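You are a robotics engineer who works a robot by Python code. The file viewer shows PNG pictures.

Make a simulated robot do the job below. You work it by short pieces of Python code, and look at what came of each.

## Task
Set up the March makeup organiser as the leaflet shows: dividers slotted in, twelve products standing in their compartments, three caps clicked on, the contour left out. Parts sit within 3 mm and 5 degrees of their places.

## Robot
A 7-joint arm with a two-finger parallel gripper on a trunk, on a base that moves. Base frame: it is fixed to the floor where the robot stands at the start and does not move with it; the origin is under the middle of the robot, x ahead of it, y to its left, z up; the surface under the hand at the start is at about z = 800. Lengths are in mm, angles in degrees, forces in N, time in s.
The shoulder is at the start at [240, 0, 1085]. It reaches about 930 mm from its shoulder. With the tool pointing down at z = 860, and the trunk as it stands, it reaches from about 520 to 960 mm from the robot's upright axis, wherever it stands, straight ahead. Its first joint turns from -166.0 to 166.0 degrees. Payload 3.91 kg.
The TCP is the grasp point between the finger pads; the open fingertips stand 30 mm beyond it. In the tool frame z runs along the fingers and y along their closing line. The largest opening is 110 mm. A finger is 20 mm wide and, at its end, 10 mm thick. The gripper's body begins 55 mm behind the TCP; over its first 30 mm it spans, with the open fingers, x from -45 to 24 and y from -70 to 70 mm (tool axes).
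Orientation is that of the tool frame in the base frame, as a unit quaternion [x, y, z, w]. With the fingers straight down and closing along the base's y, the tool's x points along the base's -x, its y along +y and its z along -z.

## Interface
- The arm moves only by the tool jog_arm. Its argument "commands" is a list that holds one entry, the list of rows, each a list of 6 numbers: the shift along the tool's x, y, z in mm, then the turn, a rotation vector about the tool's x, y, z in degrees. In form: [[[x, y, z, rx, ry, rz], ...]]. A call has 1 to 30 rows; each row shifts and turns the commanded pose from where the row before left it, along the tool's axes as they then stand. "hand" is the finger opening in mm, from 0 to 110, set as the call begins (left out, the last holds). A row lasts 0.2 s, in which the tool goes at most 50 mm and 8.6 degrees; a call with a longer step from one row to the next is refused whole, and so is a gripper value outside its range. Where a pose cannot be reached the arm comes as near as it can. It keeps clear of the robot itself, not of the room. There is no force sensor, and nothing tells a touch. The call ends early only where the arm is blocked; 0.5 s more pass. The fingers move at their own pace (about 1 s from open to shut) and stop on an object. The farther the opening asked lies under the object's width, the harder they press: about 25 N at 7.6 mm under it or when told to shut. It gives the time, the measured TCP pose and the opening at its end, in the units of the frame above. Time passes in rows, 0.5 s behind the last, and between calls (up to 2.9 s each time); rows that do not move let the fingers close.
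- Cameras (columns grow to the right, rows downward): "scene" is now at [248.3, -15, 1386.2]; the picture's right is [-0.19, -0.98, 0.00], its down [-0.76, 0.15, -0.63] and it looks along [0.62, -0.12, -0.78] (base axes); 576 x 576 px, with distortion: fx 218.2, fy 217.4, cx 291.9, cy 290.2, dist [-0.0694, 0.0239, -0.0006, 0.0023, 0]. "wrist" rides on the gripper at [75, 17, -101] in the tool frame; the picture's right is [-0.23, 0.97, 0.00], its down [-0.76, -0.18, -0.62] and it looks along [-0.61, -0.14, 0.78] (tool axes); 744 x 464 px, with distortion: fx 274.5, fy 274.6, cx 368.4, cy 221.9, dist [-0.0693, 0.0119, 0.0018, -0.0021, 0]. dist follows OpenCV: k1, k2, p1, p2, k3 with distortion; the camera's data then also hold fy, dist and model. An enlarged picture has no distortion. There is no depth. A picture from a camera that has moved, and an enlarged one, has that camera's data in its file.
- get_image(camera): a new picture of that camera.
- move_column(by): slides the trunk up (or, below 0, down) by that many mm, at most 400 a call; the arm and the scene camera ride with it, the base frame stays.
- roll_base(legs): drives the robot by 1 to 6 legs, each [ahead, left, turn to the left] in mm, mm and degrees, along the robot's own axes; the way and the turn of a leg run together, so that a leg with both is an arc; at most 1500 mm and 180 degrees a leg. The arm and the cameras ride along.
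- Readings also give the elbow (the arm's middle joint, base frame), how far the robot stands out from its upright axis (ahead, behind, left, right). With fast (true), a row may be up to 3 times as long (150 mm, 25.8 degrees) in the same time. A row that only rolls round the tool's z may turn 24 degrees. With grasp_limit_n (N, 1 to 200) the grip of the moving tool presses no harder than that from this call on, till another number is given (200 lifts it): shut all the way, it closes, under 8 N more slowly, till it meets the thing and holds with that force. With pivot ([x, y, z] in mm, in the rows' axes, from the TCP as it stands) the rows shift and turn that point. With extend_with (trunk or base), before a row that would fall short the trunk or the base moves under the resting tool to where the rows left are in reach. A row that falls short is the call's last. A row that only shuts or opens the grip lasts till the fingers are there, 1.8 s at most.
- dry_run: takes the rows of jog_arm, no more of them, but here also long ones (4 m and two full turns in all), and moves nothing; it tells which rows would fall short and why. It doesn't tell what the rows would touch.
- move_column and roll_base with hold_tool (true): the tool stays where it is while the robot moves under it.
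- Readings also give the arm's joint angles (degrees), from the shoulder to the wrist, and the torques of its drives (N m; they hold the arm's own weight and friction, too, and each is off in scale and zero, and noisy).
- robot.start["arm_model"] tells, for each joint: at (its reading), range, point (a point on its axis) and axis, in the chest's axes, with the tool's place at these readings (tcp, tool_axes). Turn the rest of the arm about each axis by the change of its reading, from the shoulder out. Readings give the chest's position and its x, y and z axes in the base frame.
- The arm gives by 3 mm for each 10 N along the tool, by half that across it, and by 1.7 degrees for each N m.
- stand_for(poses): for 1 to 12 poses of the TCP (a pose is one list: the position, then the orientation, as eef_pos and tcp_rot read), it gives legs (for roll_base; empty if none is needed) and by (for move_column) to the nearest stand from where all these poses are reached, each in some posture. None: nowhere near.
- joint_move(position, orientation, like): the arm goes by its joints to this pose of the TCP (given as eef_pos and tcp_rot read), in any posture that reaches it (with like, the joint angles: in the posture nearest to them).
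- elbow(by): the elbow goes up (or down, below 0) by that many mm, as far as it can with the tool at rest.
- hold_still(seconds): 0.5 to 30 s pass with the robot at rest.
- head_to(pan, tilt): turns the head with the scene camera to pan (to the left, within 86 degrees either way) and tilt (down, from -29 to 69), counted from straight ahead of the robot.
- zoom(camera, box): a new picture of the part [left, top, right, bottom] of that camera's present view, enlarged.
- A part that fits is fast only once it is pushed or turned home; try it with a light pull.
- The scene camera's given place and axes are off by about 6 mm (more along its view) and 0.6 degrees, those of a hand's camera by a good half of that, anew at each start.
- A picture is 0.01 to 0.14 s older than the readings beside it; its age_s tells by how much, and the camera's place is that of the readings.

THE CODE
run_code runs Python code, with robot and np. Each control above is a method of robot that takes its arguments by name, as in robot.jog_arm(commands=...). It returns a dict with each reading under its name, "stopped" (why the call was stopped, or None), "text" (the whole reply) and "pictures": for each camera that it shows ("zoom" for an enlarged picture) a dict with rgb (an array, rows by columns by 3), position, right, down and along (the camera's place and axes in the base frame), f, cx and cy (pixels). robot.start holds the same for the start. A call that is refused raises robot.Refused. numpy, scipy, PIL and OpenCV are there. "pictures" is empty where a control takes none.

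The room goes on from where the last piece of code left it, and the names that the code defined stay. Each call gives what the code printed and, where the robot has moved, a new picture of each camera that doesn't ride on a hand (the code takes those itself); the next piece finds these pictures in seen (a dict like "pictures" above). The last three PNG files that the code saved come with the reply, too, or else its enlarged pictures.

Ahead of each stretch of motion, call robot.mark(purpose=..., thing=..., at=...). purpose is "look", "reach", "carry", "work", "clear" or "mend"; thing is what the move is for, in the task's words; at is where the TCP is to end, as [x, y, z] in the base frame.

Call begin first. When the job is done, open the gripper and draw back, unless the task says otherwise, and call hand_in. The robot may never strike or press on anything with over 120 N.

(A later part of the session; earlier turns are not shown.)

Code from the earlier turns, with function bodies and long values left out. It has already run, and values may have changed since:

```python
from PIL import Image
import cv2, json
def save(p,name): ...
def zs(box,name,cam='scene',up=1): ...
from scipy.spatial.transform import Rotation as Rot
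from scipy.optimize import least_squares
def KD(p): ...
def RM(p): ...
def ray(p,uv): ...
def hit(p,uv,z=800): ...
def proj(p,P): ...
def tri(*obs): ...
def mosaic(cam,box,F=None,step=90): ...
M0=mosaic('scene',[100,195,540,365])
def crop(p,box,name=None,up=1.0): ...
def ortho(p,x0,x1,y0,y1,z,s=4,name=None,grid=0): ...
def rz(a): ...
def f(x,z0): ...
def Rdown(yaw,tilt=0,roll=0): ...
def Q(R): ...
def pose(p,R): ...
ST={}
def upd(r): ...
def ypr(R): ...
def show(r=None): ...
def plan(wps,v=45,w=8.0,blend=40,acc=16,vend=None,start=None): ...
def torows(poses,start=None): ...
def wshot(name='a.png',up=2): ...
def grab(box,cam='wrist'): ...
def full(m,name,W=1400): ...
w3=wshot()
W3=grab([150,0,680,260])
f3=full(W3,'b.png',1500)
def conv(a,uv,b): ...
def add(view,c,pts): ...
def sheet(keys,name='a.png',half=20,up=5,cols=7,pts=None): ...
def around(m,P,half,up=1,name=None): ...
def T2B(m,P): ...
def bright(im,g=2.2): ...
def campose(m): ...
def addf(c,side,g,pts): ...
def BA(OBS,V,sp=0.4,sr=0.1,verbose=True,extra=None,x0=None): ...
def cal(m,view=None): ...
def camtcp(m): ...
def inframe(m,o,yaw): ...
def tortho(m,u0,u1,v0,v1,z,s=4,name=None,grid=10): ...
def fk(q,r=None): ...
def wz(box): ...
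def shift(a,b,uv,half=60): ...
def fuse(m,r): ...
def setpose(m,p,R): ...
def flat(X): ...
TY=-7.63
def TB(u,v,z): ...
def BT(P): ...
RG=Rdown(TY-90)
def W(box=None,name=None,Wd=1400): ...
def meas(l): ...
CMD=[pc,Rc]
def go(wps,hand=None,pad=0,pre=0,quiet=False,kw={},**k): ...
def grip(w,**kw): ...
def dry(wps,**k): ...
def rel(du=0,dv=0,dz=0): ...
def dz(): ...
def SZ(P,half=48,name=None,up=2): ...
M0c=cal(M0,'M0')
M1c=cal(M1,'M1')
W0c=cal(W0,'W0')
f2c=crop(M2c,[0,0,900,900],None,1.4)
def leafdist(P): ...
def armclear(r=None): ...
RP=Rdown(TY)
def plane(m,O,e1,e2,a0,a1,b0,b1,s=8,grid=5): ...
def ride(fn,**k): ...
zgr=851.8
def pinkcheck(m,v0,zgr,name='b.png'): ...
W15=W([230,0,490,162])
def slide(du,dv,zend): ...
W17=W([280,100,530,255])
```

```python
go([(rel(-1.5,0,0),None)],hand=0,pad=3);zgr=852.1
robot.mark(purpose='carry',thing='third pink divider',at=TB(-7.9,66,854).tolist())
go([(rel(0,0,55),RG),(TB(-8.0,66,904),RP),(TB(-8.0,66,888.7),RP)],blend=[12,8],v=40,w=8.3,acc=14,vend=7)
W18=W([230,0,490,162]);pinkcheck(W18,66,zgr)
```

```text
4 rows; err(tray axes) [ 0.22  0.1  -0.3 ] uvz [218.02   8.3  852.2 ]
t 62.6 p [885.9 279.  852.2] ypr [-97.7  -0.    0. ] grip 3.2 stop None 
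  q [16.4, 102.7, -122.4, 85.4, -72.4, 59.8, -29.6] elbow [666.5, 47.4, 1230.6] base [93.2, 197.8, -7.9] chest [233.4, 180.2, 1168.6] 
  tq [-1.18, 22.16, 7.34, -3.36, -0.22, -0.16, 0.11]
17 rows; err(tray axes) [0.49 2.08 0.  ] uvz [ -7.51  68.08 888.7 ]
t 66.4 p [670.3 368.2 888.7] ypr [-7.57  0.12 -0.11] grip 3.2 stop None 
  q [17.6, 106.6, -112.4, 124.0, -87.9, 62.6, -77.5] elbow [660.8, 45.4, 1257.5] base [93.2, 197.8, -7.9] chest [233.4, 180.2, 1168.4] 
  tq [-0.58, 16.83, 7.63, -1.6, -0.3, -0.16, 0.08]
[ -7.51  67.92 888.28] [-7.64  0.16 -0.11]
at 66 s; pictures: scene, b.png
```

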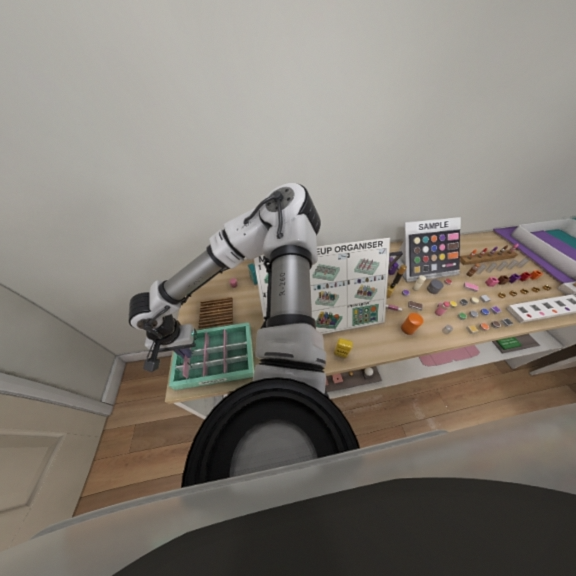

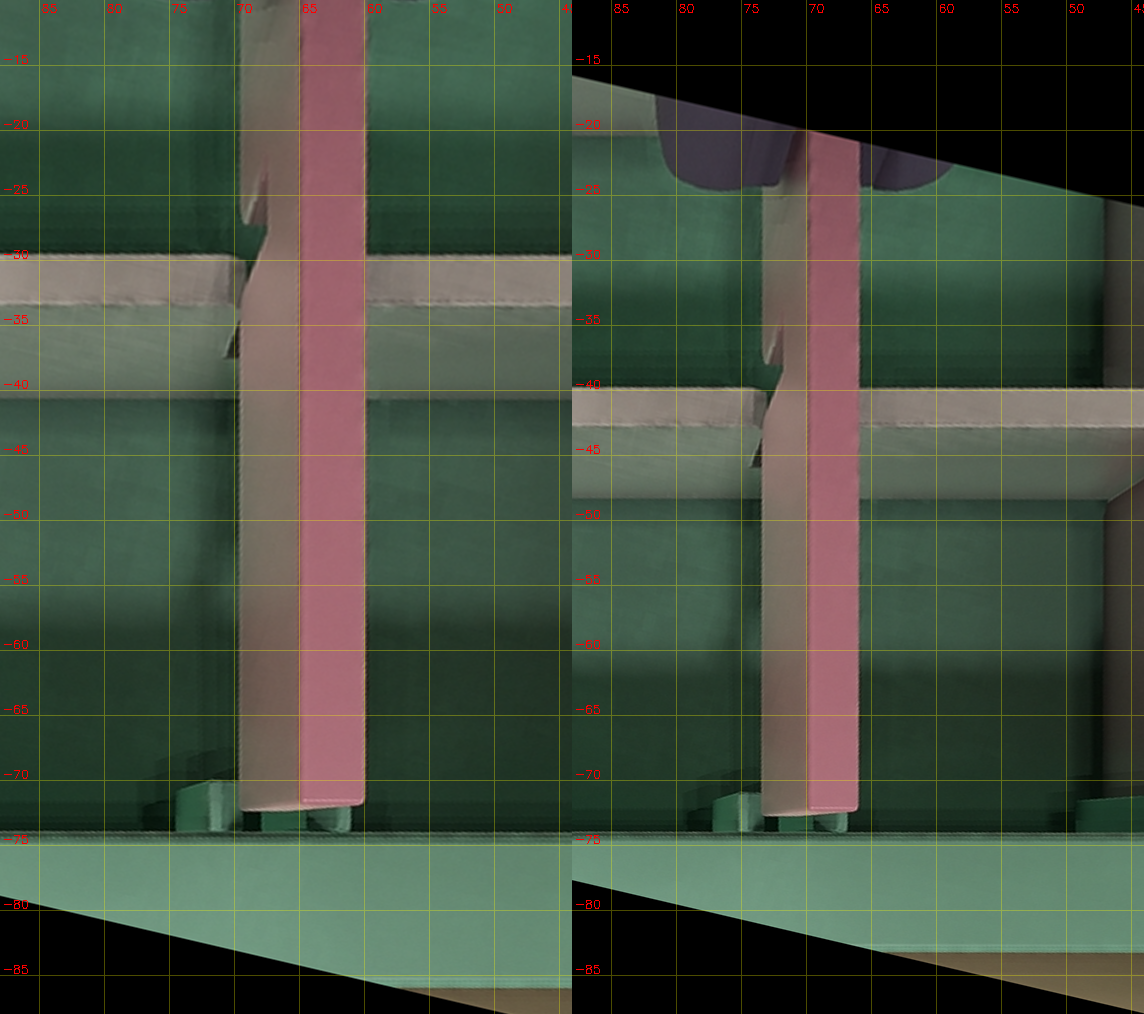

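```python
robot.mark(purpose='work',thing='third pink divider into its slots',at=TB(-7.9,66,854).tolist())
slide(-0.6,-1.1,850.3)
W19=W([230,0,490,162],'b.png');sz=SZ(TB(-10,0,839),48,'a.png',2.0)
```

```text
-0.6000000000000227
0.0
4 rows; err(tray axes) [0.5  1.59 3.6 ] uvz [ -8.1   66.49 853.9 ]
t 69.3 p [669.5 366.7 853.9] ypr [-7.8  -0.11 -0.12] grip 3.2 stop None 
  q [16.1, 103.4, -116.5, 122.6, -92.5, 60.7, -76.2] elbow [668.8, 52.5, 1240.0] base [93.2, 197.7, -7.9] chest [232.6, 179.3, 1167.6] 
  tq [-2.38, 13.6, 3.87, -1.07, -0.4, -0.44, 0.11]
at 69 s; pictures: scene, b.png, a.png
```

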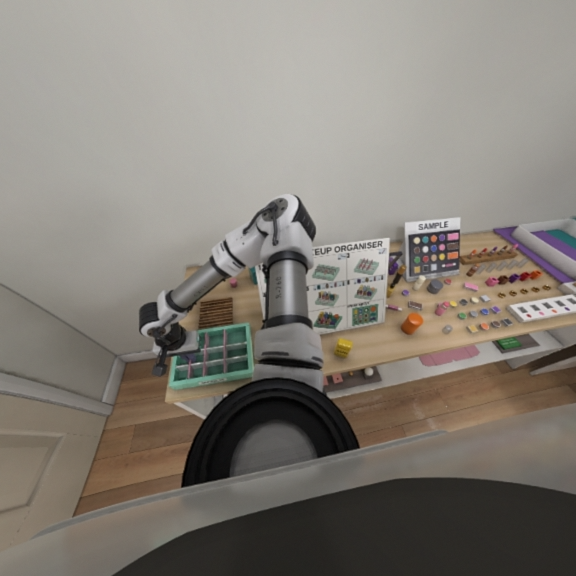

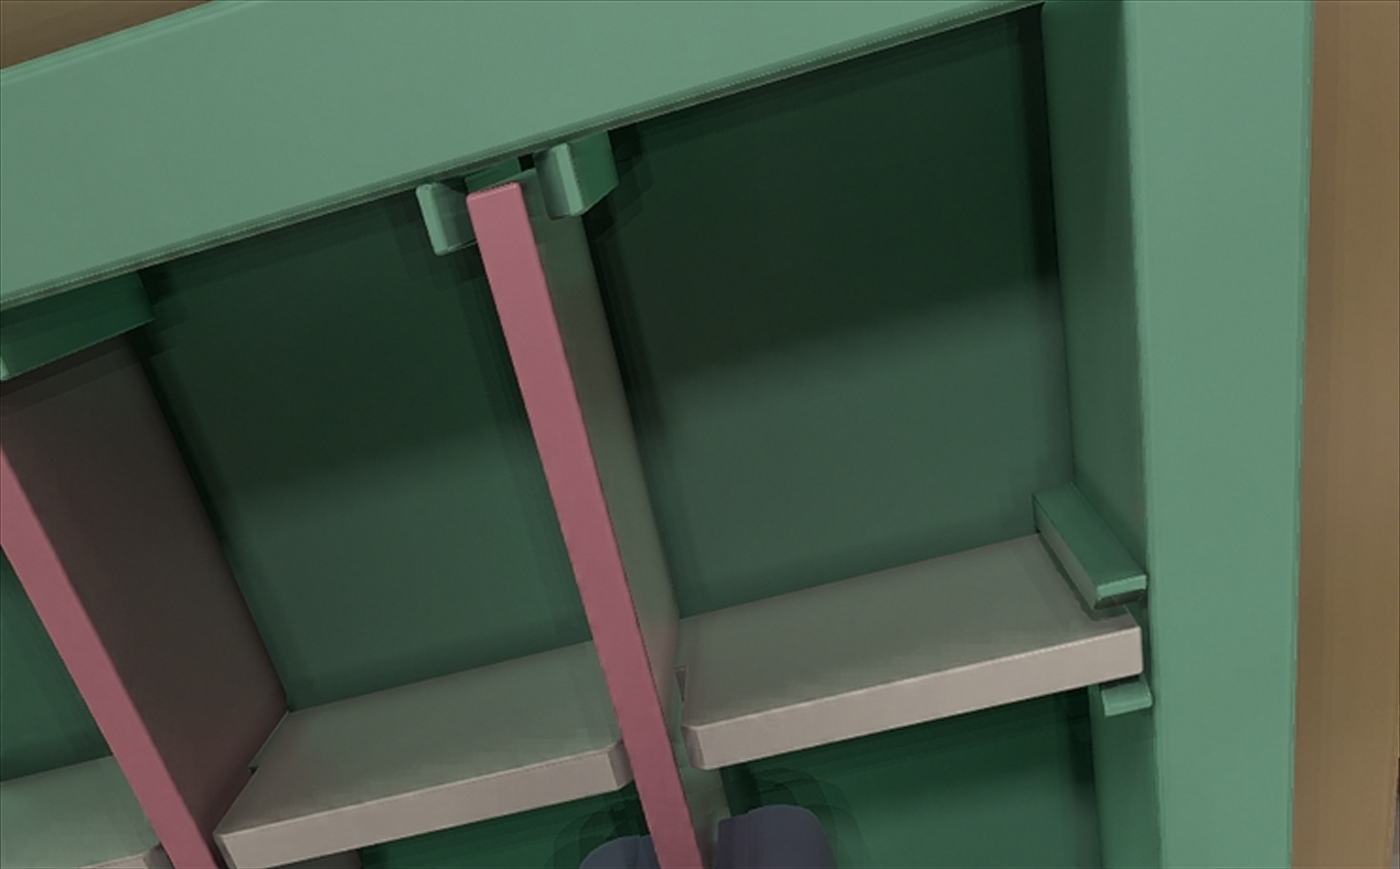

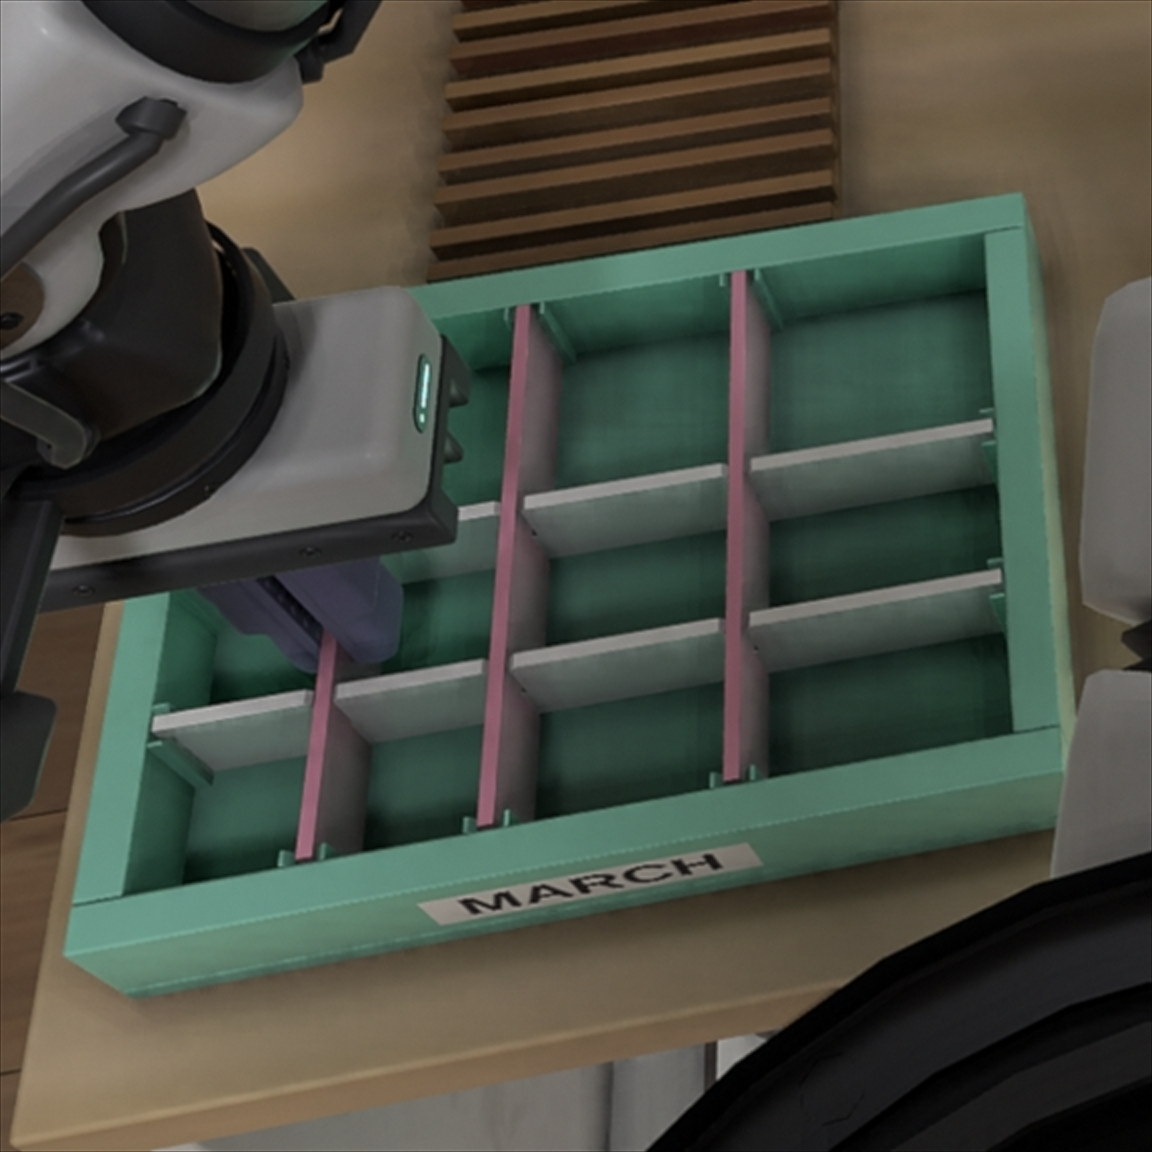

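```python
S4=cal(mosaic('scene',[325,215,505,372]));
def panel(ms,P,halfmm=60,n=460,name='a.png',cols=3):
    out=[]
    for m in ms:
        d=(np.array(P)-m['position'])@m['along'];h=halfmm*m['f']/d;uv=proj(m,P)[0]
        c=crop(m,[uv[0]-h,uv[1]-h,uv[0]+h+1,uv[1]+h+1],None,n/(2*h));c['rgb']=cv2.copyMakeBorder(c['rgb'],0,20,0,20,0)[:n,:n];out.append(c)
    ims=[c['rgb'] for c in out]
    while len(ims)%cols and len(ims)>cols:ims.append(np.zeros_like(ims[0]))
    if name:Image.fromarray(np.vstack([np.hstack(ims[i:i+cols]) for i in range(0,len(ims),cols)])).save(name)
    return out
P1=panel([M0c,S4,W0c],[550,-345,835],name='a.png')
P2=panel([M0c,M1c,W0c],[555,-90,835],name='b.png')
P3=panel([M0c,M1c,W0c],[590,28,835],name='c.png')
```

```text
at 69 s; pictures: a.png, b.png, c.png
```

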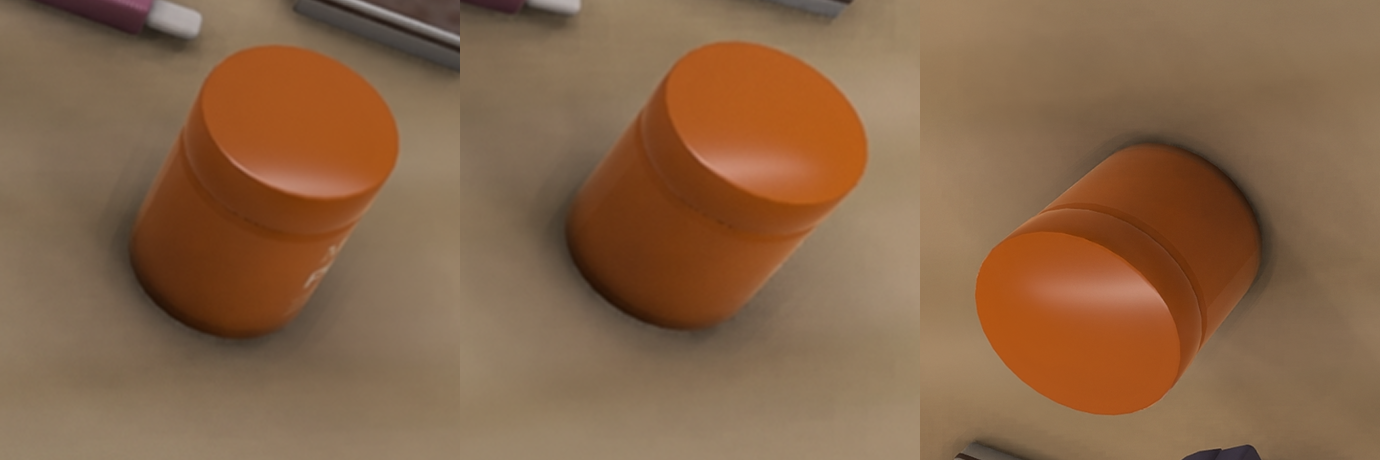

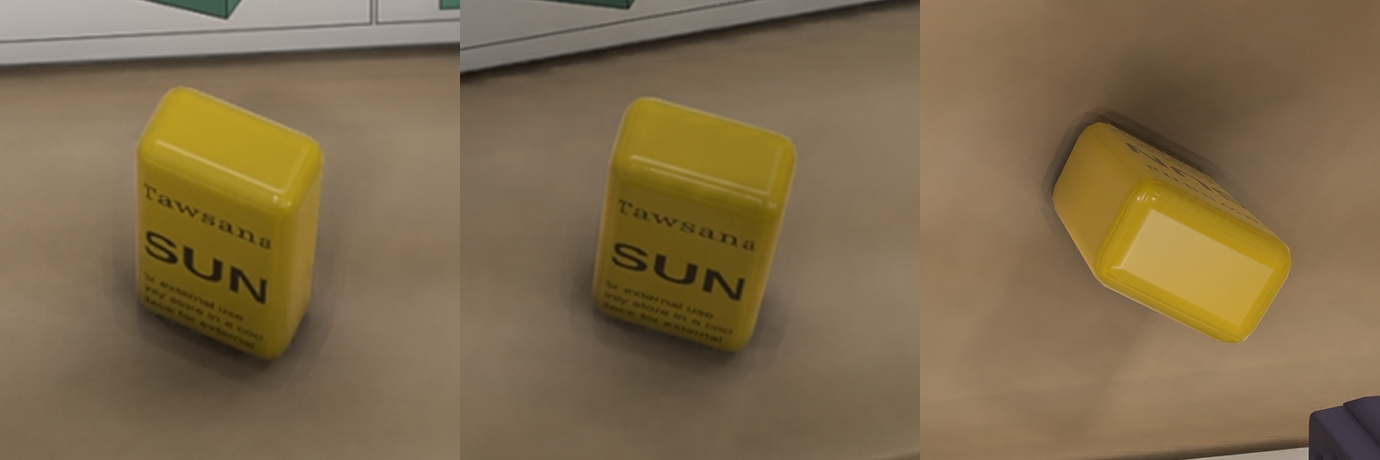

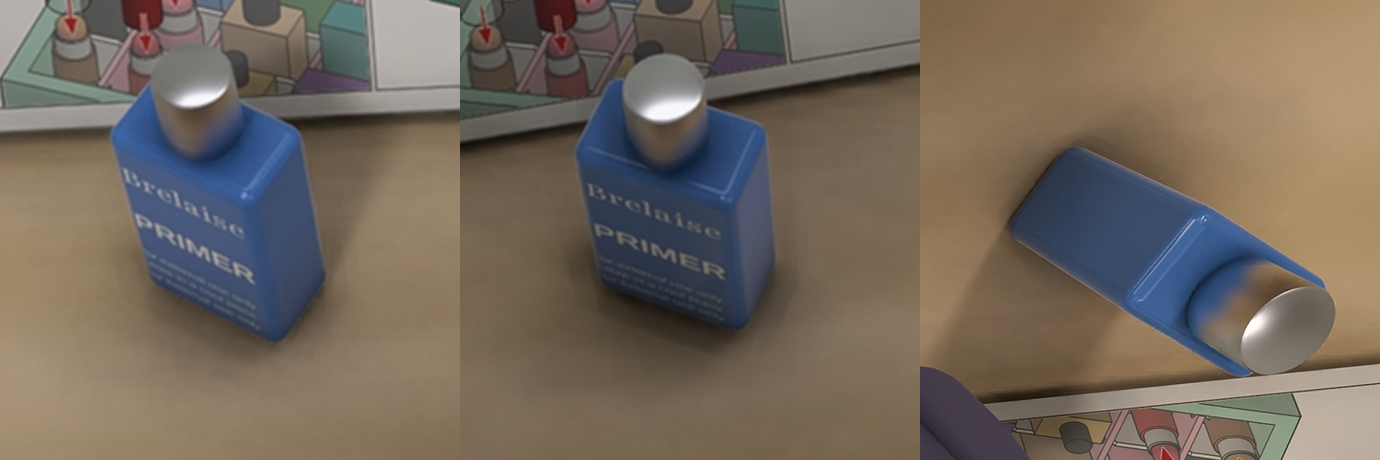

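```python
ZT=801.5
_t=np.linspace(0,2*np.pi,72,endpoint=False)
_sph=np.array([[np.cos(a)*np.cos(e),np.sin(a)*np.cos(e),np.sin(e)] for a in np.linspace(0,np.pi/2,5) for e in np.linspace(0,np.pi/2,5)])
def shape(o):
    if 'r' in o:
        c=np.c_[o['r']*np.cos(_t),o['r']*np.sin(_t),np.zeros(72)]
        P=np.vstack([c+[0,0,o['z0']],c+[0,0,o['z1']]])
    else:
        k=o.get('k',1.5);h=np.array([o['a']/2-k,o['b']/2-k,(o['z1']-o['z0'])/2-k])
        P=np.vstack([(h+k*_sph)*[i,j,l] for i in(1,-1) for j in(1,-1) for l in(1,-1)])@rz(o['yaw']).T+[0,0,(o['z0']+o['z1'])/2]
    if 'tx' in o or 'ty' in o:
        zc=o.get('zp',o['z1']);P=(P-[0,0,zc])@Rot.from_euler('xy',[o.get('tx',0),o.get('ty',0)],degrees=True).as_matrix().T+[0,0,zc]
    return P+[o['x'],o['y'],0]
_N=np.c_[np.cos(np.linspace(0,2*np.pi,720,endpoint=False)),np.sin(np.linspace(0,2*np.pi,720,endpoint=False))]
def pj(m,P):
    if 'dist' in m: return proj(m,P)
    c=(P-m['position'])@RM(m).T;return c[:,:2]/c[:,2:]*m['f']+[m['cx'],m['cy']]
def hull(m,o):
    uv=pj(m,shape(o));i=cv2.convexHull(uv.astype(np.float32),returnPoints=False)[:,0];return uv[i]
def sdist(m,o,q):
    H=hull(m,o);E=np.roll(H,-1,0)-H;L2=(E**2).sum(1)+1e-12
    D=q[:,None]-H[None];t=np.clip((D*E).sum(-1)/L2,0,1);d=np.linalg.norm(D-t[...,None]*E,axis=-1).min(1)
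    cr=E[:,0]*D[...,1]-E[:,1]*D[...,0];ins=(cr>=0).all(1)|(cr<=0).all(1)
    return np.where(ins,-d,d)
def edges(m,o,rng_mm,n=90,mask=None):
    H=hull(m,o);H=np.vstack([H,H[:1]]);s=np.r_[0,np.cumsum(np.linalg.norm(np.diff(H,axis=0),axis=1))]
    ss=np.linspace(0,s[-1],n,endpoint=False);f=lambda x:np.c_[np.interp(x%s[-1],s,H[:,0]),np.interp(x%s[-1],s,H[:,1])]
    q=f(ss);T=f(ss+1)-f(ss-1);T/=np.linalg.norm(T,axis=1)[:,None];N=np.c_[T[:,1],-T[:,0]]
    if ((q-q.mean(0))*N).sum()<0:N=-N
    ppm=m['f']/((np.array([o['x'],o['y'],o['z1']])-m['position'])@m['along']);R=max(3,rng_mm*ppm)
    if 'lab' not in m or m['lab'].shape!=m['rgb'].shape or m.get('labid')!=id(m['rgb']):
        m['lab']=cv2.GaussianBlur(cv2.cvtColor(m['rgb'].astype(np.float32)/255,cv2.COLOR_RGB2Lab),(0,0),1.0);m['labid']=id(m['rgb'])
    ts=np.arange(-R,R+.01,0.5);out=[]
    for a,nn,tt in zip(q,N,T):
        if a.min()<R or a[0]>m['rgb'].shape[1]-R or a[1]>m['rgb'].shape[0]-R:continue
        if mask is not None and not mask(a):continue
        g=(a+ts[:,None,None]*nn+np.array([-2,0,2.])[None,:,None]*tt).astype(np.float32)
        pr=cv2.remap(m['lab'],g[...,0],g[...,1],cv2.INTER_LINEAR).mean(1)*[0.7,1,1]
        gr=np.linalg.norm(pr[2:]-pr[:-2],axis=1);i=np.argmax(gr*(1-0.4*(ts[1:-1]/R)**2))
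        if gr[i]<0.8 or i in(0,len(gr)-1):continue
        out.append(a+ts[i+1]*nn)
    return np.array(out).reshape(-1,2),ppm
def fit(o,ms,free,rngs=(6,3,1.5,1),picks=None,masks=None,name=None,prior={}):
    o=dict(o);o0=dict(o)
    for rg in ([None] if picks else [])+list(rngs):
        if rg is None: E=[(np.array(p,float).reshape(-1,2),m['f']/((np.array([o['x'],o['y'],o['z1']])-m['position'])@m['along'])) for p,m in zip(picks,ms)]
        else: E=[edges(m,o,rg,mask=masks[i] if masks else None) for i,m in enumerate(ms)]
        def res(x):
            oo=dict(o,**dict(zip(free,x)));return np.concatenate([sdist(m,oo,q)/ppm for m,(q,ppm) in zip(ms,E) if len(q)]+[[(oo[k]-o0[k])/prior.get(k,100)*0.3 for k in free]])
        r=least_squares(res,[o[k] for k in free],loss='cauchy',f_scale=0.25*(rg or 4),diff_step=1e-5);o.update(zip(free,map(float,r.x)))
    print({k:round(v,1) for k,v in o.items()},'med',np.median(np.abs(r.fun)).round(2))
    if name: overlay(ms,[o],name,[e[0] for e in E])
    return o
def overlay(ms,os,name,pts=None):
    ims=[]
    for i,m in enumerate(ms):
        im=np.ascontiguousarray(m['rgb'].copy())
        for o in os:cv2.polylines(im,[(hull(m,o)*16).astype(np.int32)],True,(0,255,255),1,cv2.LINE_AA,4)
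        if pts:
            for q in pts[i]:cv2.circle(im,tuple(np.round(q).astype(int).tolist()),1,(255,0,0),-1)
        ims.append(im)
    h=max(i.shape[0] for i in ims);Image.fromarray(np.hstack([cv2.copyMakeBorder(i,0,h-i.shape[0],0,0,0) for i in ims])).save(name)
def triP(P,uvs,n=460): return tri(*[(m,(uv[0]%n,uv[1]%n)) for m,uv in zip(P,uvs) if uv])
OB={}
c,e=triP(P1,[(300,122),(766,122),(1078,323)]);print(c,e)
OB['orange']=fit(dict(x=c[0],y=c[1],z0=ZT,z1=c[2],r=24.5),P1,['x','y','z1','r'],name='a.png')
c,e=triP(P2,[(231,140),(703,145),(1192,272)]);print(c,e)
OB['sun']=fit(dict(x=c[0],y=c[1],z0=ZT,z1=c[2],a=26,b=44,yaw=-40,k=4),P2,['x','y','z1','a','b','yaw'],name='b.png')
c,e=triP(P3,[(192,77),(664,88),(1288,330)]);print(c,e)
OB['blue']=fit(dict(x=c[0],y=c[1],z0=ZT,z1=c[2]-20,a=26,b=44,yaw=-40,k=2.5),P3,['x','y','z1','a','b','yaw'],name='c.png');OB['blue']['top']=c[2]
```

```text
[ 558.03 -354.94  870.37] [0.3, 0.5, 0.5]
{'x': 559.6, 'y': -356.8, 'z0': 801.5, 'z1': 868.3, 'r': 24.0} med 0.16
[554.82 -88.82 879.86] [0.2, 0.8, 0.7]
{'x': 553.2, 'y': -88.3, 'z0': 801.5, 'z1': 880.7, 'a': 24.3, 'b': 43.2, 'yaw': -36.5, 'k': 4} med 0.15
[596.45  29.3  897.3 ] [0.3, 0.4, 0.1]
{'x': 596.4, 'y': 29.2, 'z0': 801.5, 'z1': 873.5, 'a': 25.5, 'b': 43.0, 'yaw': -38.5, 'k': 2.5} med 0.16
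at 69 s; pictures: a.png, b.png, c.png
```

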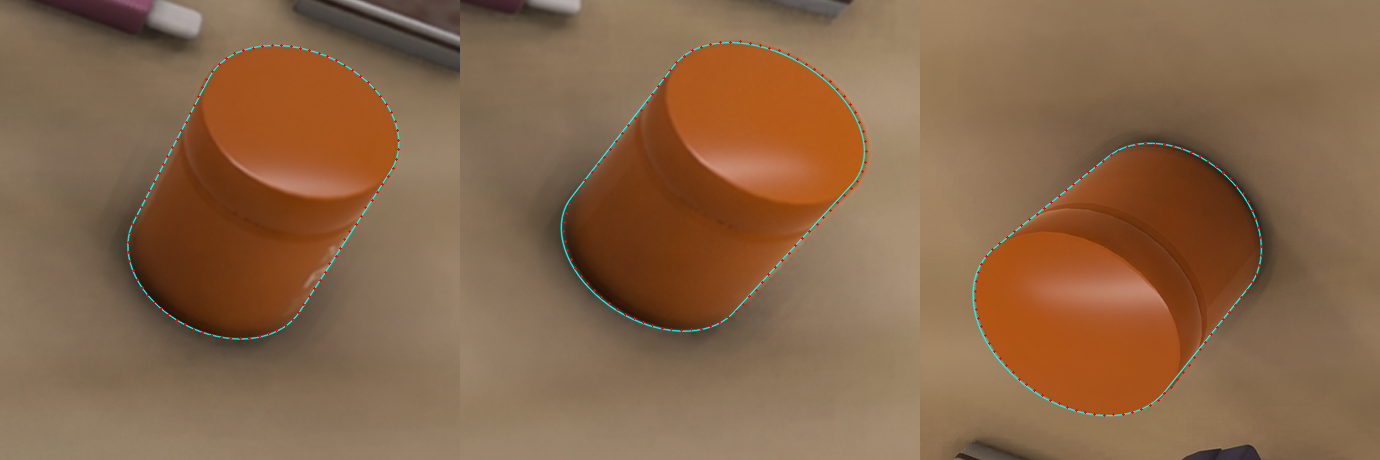

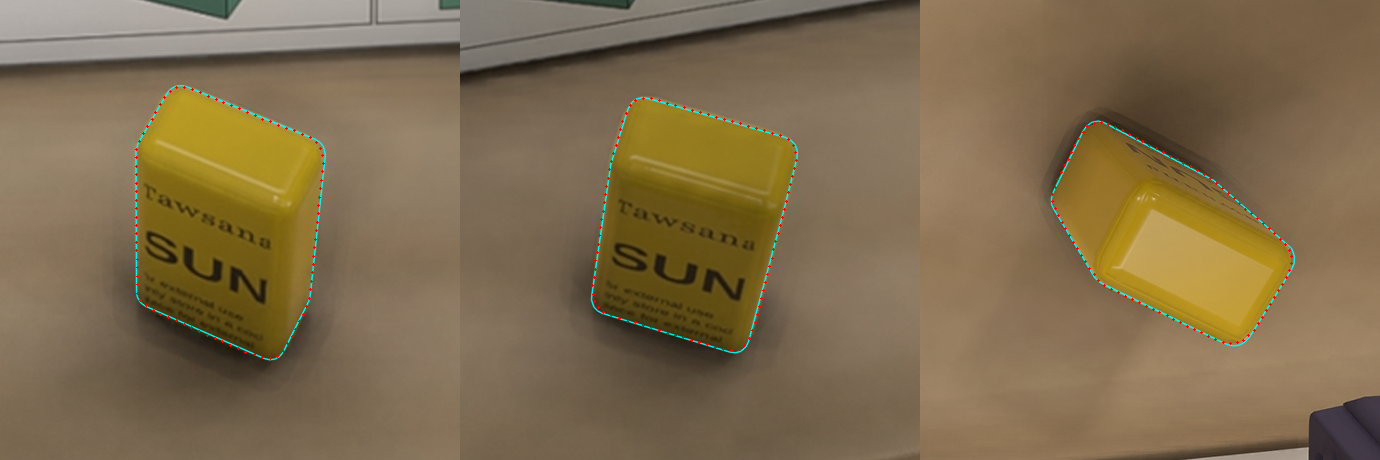

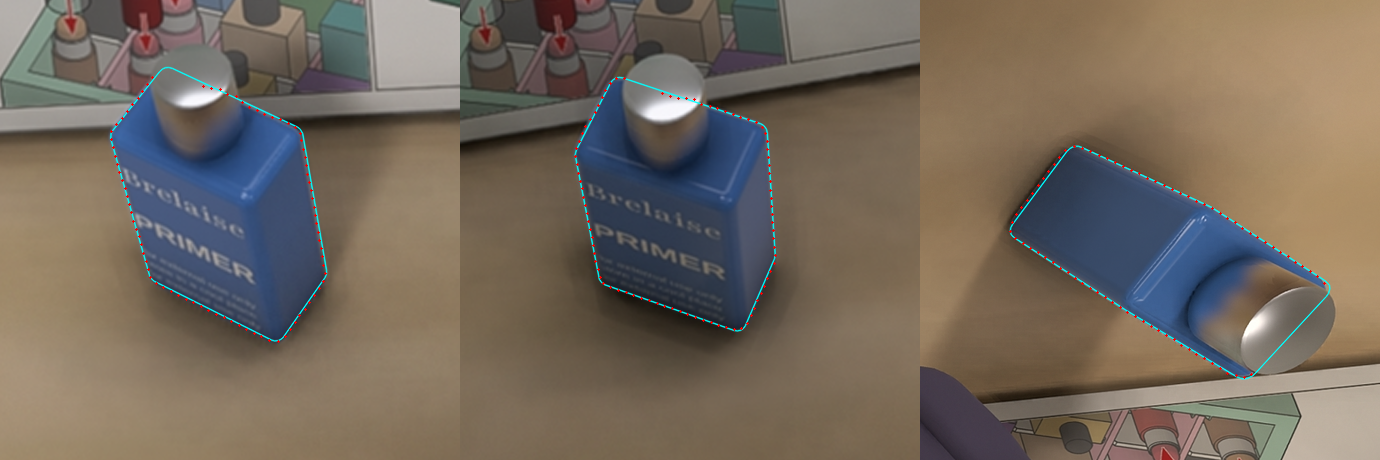

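```python
for n,uv in dict(blush=(625,975),masc=(228,700),gold=(150,820),purple=(190,620),brown=(935,635),clear=(690,1145),cream=(412,755),grayjar=(580,770),sampL=(335,703),sampR=(843,632),tube=(1020,617),rackL=(883,550)).items(): print(n,hit(f2c,uv,ZT))
print('sample top',tri((f2c,(315,145)),(cal(crop(M0,[1500,100,2770,1000],None,1.0),'M0'),(331,57))))
W3c=cal(W3,'W3');f3c=crop(W3c,[0,0,W3['rgb'].shape[1],W3['rgb'].shape[0]],None,f3['f']/W3['f'])
for n,uv in dict(tealA=(1128,562),tealB=(1268,507),redcap=(1375,555),foot=(930,630)).items(): print(n,hit(f3c,uv,ZT))
full(S4,'a.png',1300)
crop(W3c,[2500,1100,3557,1762],'b.png',1.2)
crop(w3,[544,150,744,330],'c.png',5);
```

```text
blush [ 579.88 -516.98  801.5 ]
masc [ 766.75 -452.74  801.5 ]
gold [ 713.17 -378.63  801.5 ]
purple [ 819.45 -466.11  801.5 ]
brown [ 700.8  -799.72  801.5 ]
clear [ 506.17 -484.47  801.5 ]
cream [ 711.  -511.7  801.5]
grayjar [ 680.05 -577.41  801.5 ]
sampL [ 749.89 -498.58  801.5 ]
sampR [ 716.06 -759.26  801.5 ]
tube [ 698.18 -849.19  801.5 ]
rackL [ 757.94 -824.66  801.5 ]
sample top (array([ 874.56, -498.04,  984.4 ]), [20.3, 20.3])
tealA [928.6  113.06 801.5 ]
tealB [977.14 121.4  801.5 ]
redcap [1021.22   81.04  801.5 ]
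foot [849.61 105.17 801.5 ]
at 69 s; pictures: a.png, b.png, c.png
```

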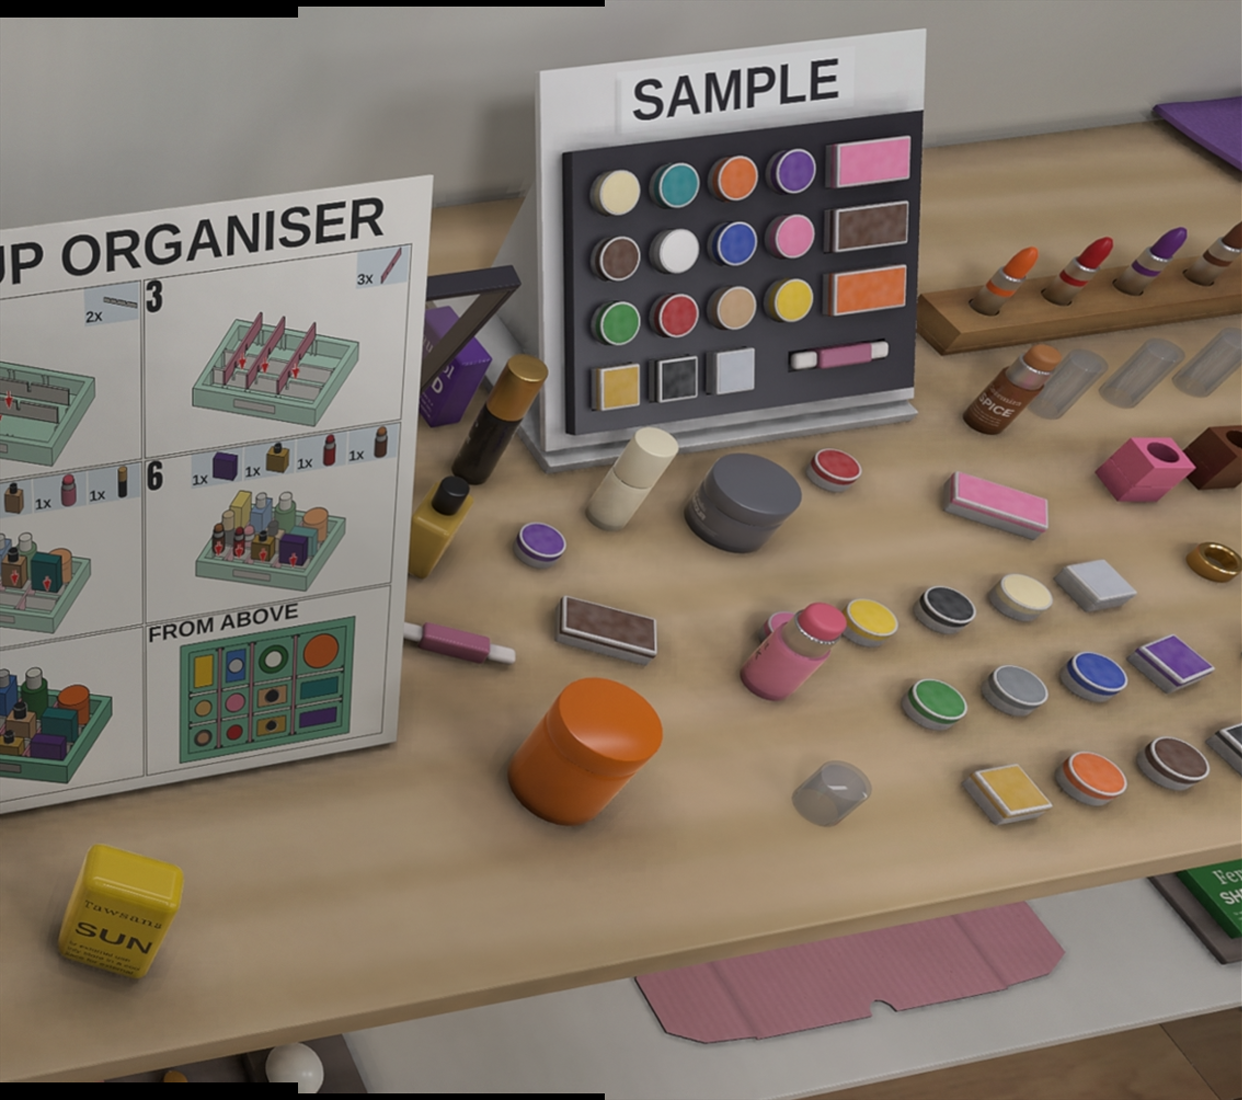

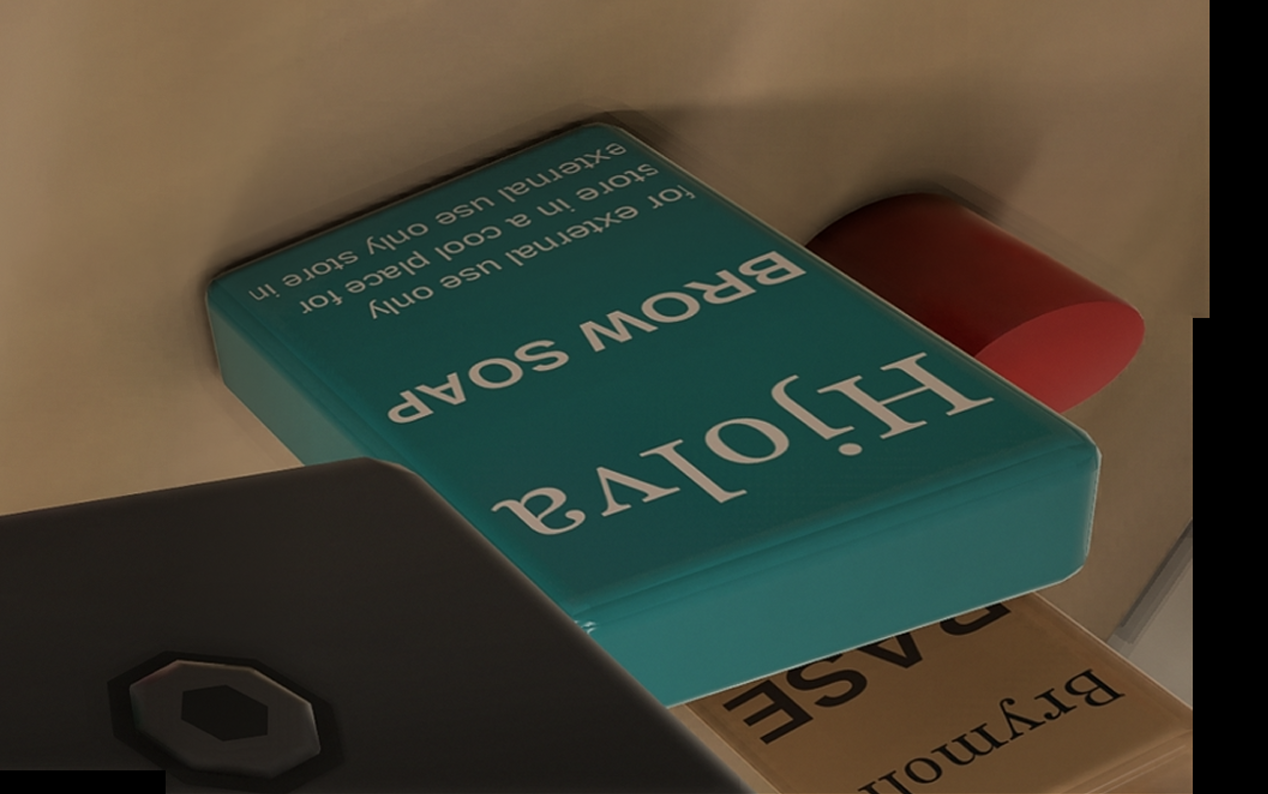

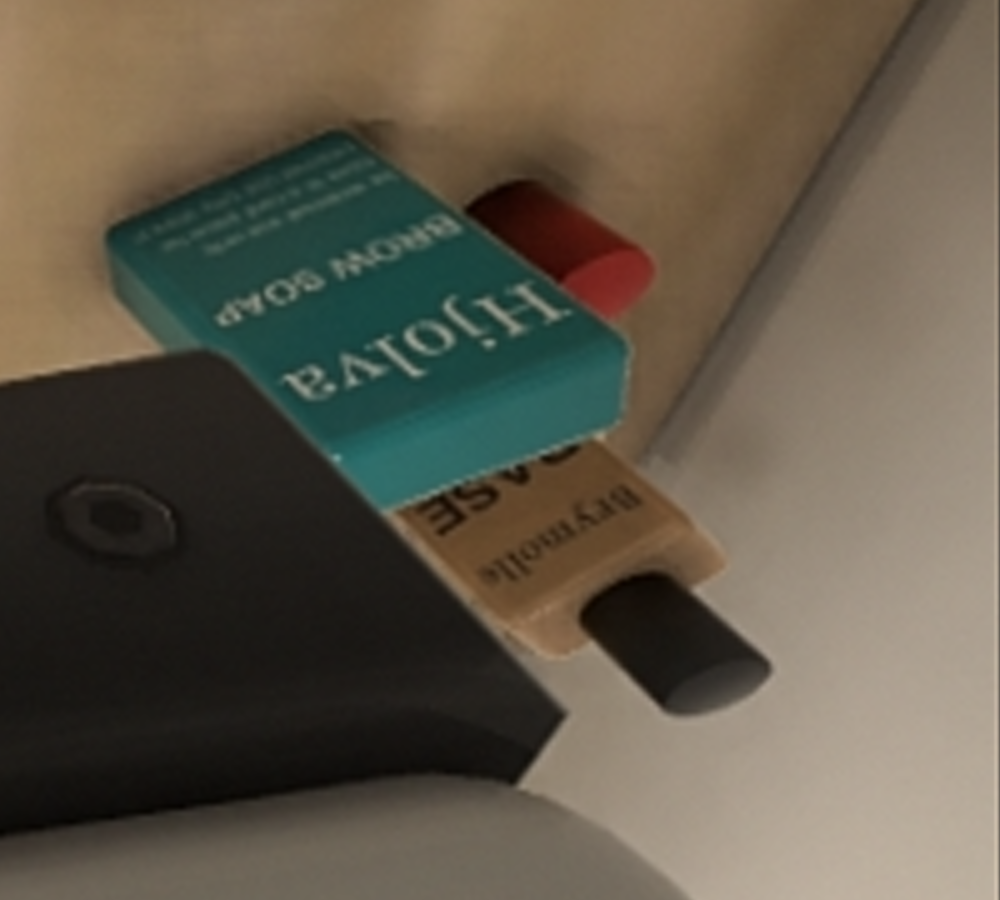

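```python
ZF=807.7
COMP=dict(sun=(44,88),blue=(44,44),green=(44,-8),orange=(44,-74),masc=(-10,88),blush=(-10,44),base=(-10,-8),teal=(-10,-74),brown=(-54,88),red=(-54,44),gold=(-54,-8),purple=(-54,-74))
def Wobj(P,rad=45,n=460):
    """hand picture round a point"""
    m=W();P=np.array(P,float);pts=proj(m,P+rad*np.array([[1,0,0],[-1,0,0],[0,1,0],[0,-1,0],[0,0,1],[0,0,-1]]))
    c=(pts.max(0)+pts.min(0))/2;hw,hh=(pts.max(0)-pts.min(0))/2;hw=min(max(hw,hh*1.6,62),230);hh=hw/1.6
    c=np.clip(c,[hw,hh],[744-hw,464-hh]);z=wz([c[0]-hw,c[1]-hh,c[0]+hw,c[1]+hh]);p,R,d=fuse(z,ST['r']);setpose(z,p,R);return cal(z)
def fingermask(m):
    """False on the fingers and the gripper's body"""
    p,R,g=m['tcp'];M=np.zeros(m['rgb'].shape[:2],np.uint8)
    def fill(P):
        uv=pj(m,p+np.array(P,float)@R.T);cv2.fillConvexPoly(M,cv2.convexHull(np.clip(uv,-5000,5000).astype(np.int32)),1)
    for s in(1,-1):
        fill([[x,s*(g/2+y),z] for x in(-11,11) for y in(-0.8,12) for z in(31,10)])
        fill([[x,s*(g/2+y),z] for x in(-12,12) for y in(-0.8,17.5) for z in(14,-45)])
    fill([[x,y,z] for x in(-20,25) for y in(-62,62) for z in(-54.5,-75)])
    return lambda a:M[int(np.clip(a[1],0,M.shape[0]-1)),int(np.clip(a[0],0,M.shape[1]-1))]==0
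o=OB['orange'];Ro=Rdown(-45)
path=[(rel(0,0,70),None),(TB(-15,-100,1000),Rdown(-15)),(TB(-15,-480,1000),Rdown(-35)),([o['x'],o['y'],950],Ro),([o['x'],o['y'],915],Ro)]
dry(path);print(BT([o['x'],o['y'],0]))
```

```text
22 1 every row is in reach
[ -20.96 -665.15    0.  ]
at 69 s; pictures: scene
```

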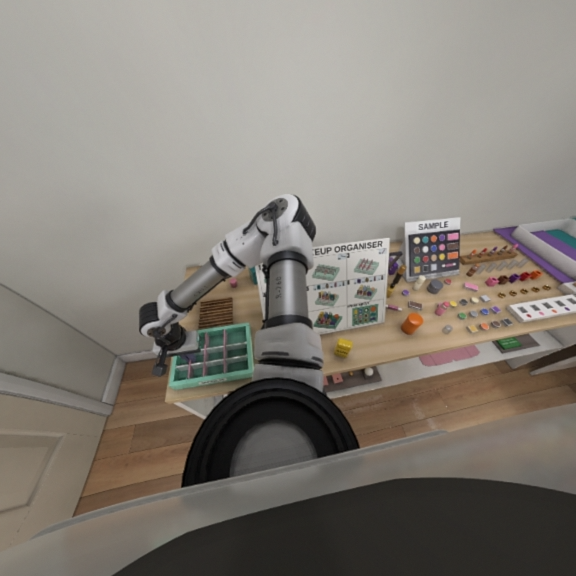

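```python
robot.mark(purpose='clear',thing='third pink divider',at=TB(-8,66,890).tolist())
grip(16)
go([(rel(0,0,40),None)],v=30,acc=16,vend=25,quiet=True)
robot.mark(purpose='reach',thing='orange jar',at=[o['x'],o['y'],876.0])
go([(TB(-15,-80,1000),Rdown(-15)),(TB(-15,-480,1000),Rdown(-35)),([o['x'],o['y'],965],Ro),([o['x'],o['y'],915],Ro)],hand=68,blend=[80,80,25],v=48,acc=18,vend=10)
Wo=Wobj([o['x'],o['y'],840],50)
o2=fit(o,[Wo],['x','y'],masks=[fingermask(Wo)],name='a.png')
wshot('b.png');
```

```text
grip 16.6 t 70.1 uvz [ -8.67  65.41 848.7 ] d [-0.07  0.51 -1.6 ] None
21 rows; err(tray axes) [-1.13  0.82  1.7 ] uvz [ -22.09 -664.34  916.7 ]
t 75.8 p [ 558.6 -355.8  916.7] ypr [-45.03   0.32   0.13] grip 67.9 stop None 
  q [101.6, 93.3, -100.4, 87.1, -86.2, 79.6, -158.0] elbow [244.9, -185.2, 1180.6] base [93.2, 197.8, -7.9] chest [231.9, 178.7, 1167.4] 
  tq [-0.42, 21.4, 8.55, -1.73, -0.38, -0.21, 0.14]
{'x': 560.0, 'y': -356.9, 'z0': 801.5, 'z1': 868.3, 'r': 24.0} med 0.1
at 76 s; pictures: scene, a.png, b.png
```

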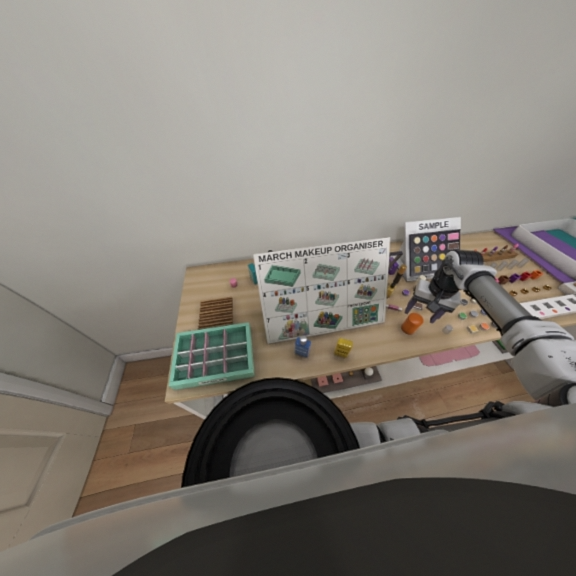

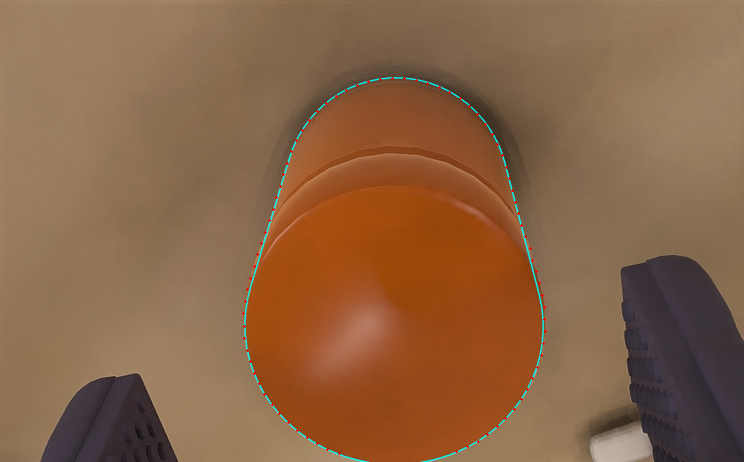

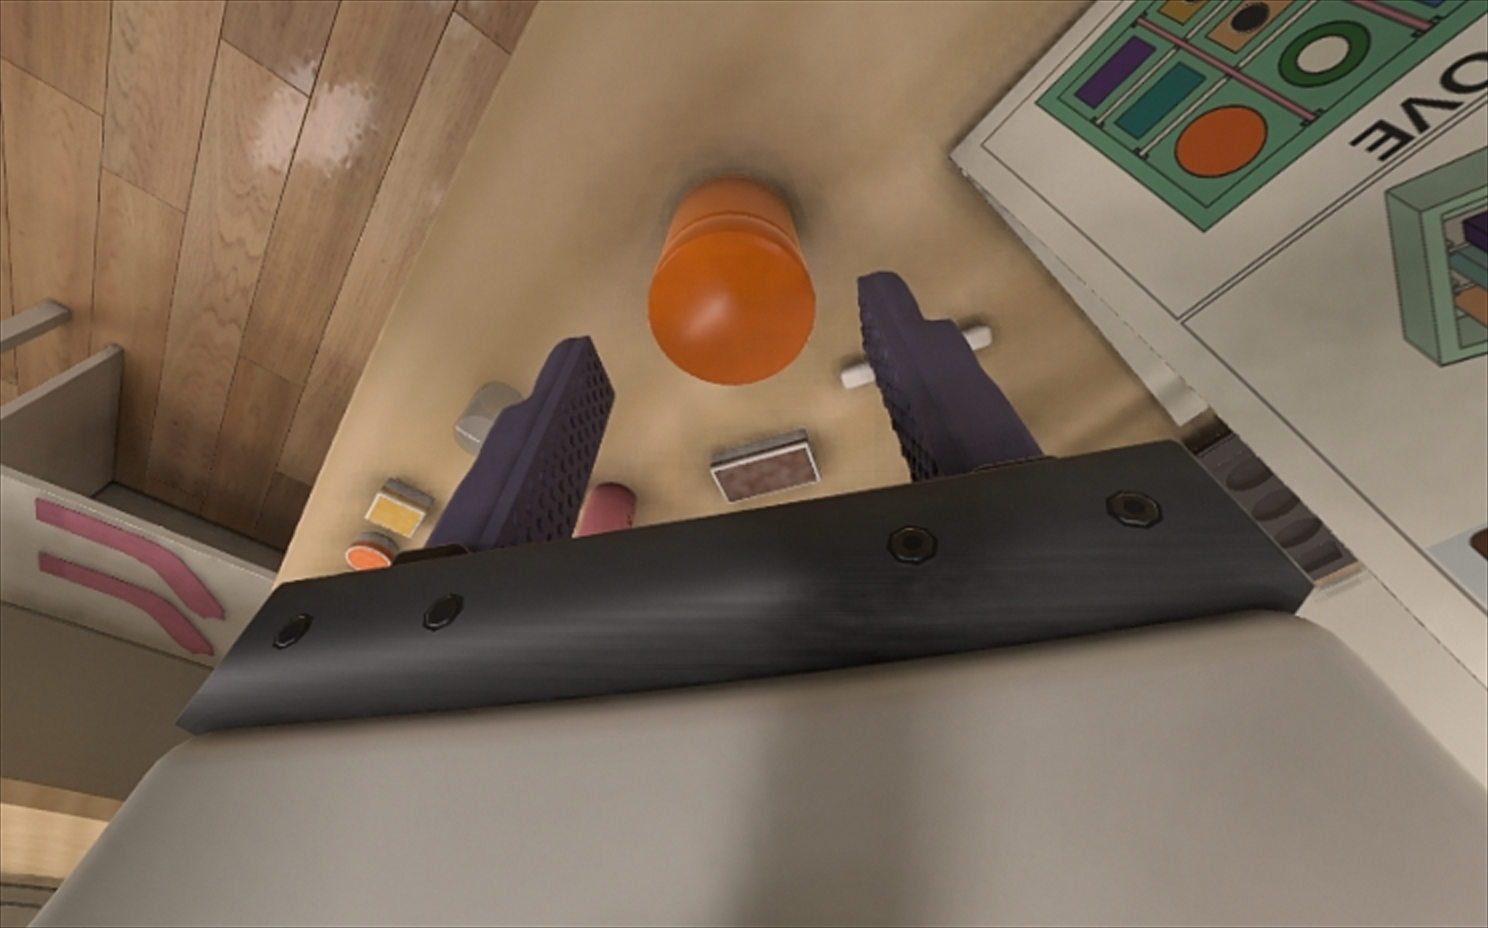

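```python
S5=cal(mosaic('scene',[160,240,330,395]));full(S5,'c.png',1200)
def fusedp(m): return m['tcp'][0]
def descend(o,m,zg,R=None):
    """straight down onto the thing, with the offset seen in hand picture m taken out"""
    d=np.array([o['x'],o['y'],zg])-fusedp(m);t=CMD[0]+d
    return go([(np.array([t[0],t[1],CMD[0][2]+min(-8,d[2]*0.35)]),R),(t,R)],v=22,acc=10,vend=6,blend=6)
descend(o2,Wo,873)
grip(40)
robot.mark(purpose='carry',thing='orange jar',at=TB(*COMP['orange'],879).tolist())
u,v=COMP['orange']
go([(rel(0,0,100),None),(TB(-15,-480,1010),Rdown(-35)),(TB(-15,-170,1010),Rdown(-15)),(TB(u,v,965),RP),(TB(u,v,918),RP)],blend=[40,70,60,22],v=45,acc=14,vend=8)
Wc=W([200,0,560,260],'b.png')
```

```text
5 rows; err(tray axes) [-1.11  0.56  0.92] uvz [ -20.57 -665.14  873.  ]
t 77.1 p [ 560.  -356.8  873. ] ypr [-45.03   0.11   0.04] grip 67.9 stop None 
  q [100.7, 90.1, -103.3, 85.6, -88.9, 76.5, -158.0] elbow [248.6, -183.3, 1155.1] base [93.2, 197.8, -7.9] chest [231.9, 178.6, 1167.4] 
  tq [-1.02, 21.72, 8.65, -1.15, -0.37, -0.26, 0.16]
grip 47.9 t 77.9 uvz [ -20.49 -665.03  873.1 ] d [-1.02  0.67  1.02] None
22 rows; err(tray axes) [ 1.88  0.32 -0.6 ] uvz [ 45.88 -73.68 917.4 ]
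t 82.6 p [704.4 220.6 917.4] ypr [-7.8  -0.01  0.11] grip 47.9 stop None 
  q [45.9, 100.7, -103.0, 128.1, -89.4, 73.2, -99.1] elbow [569.5, -97.6, 1226.0] base [93.2, 197.8, -7.9] chest [232.0, 178.7, 1167.4] 
  tq [-0.73, 16.03, 8.2, -0.96, -0.34, -0.18, 0.07]
at 83 s; pictures: scene, c.png, b.png
```

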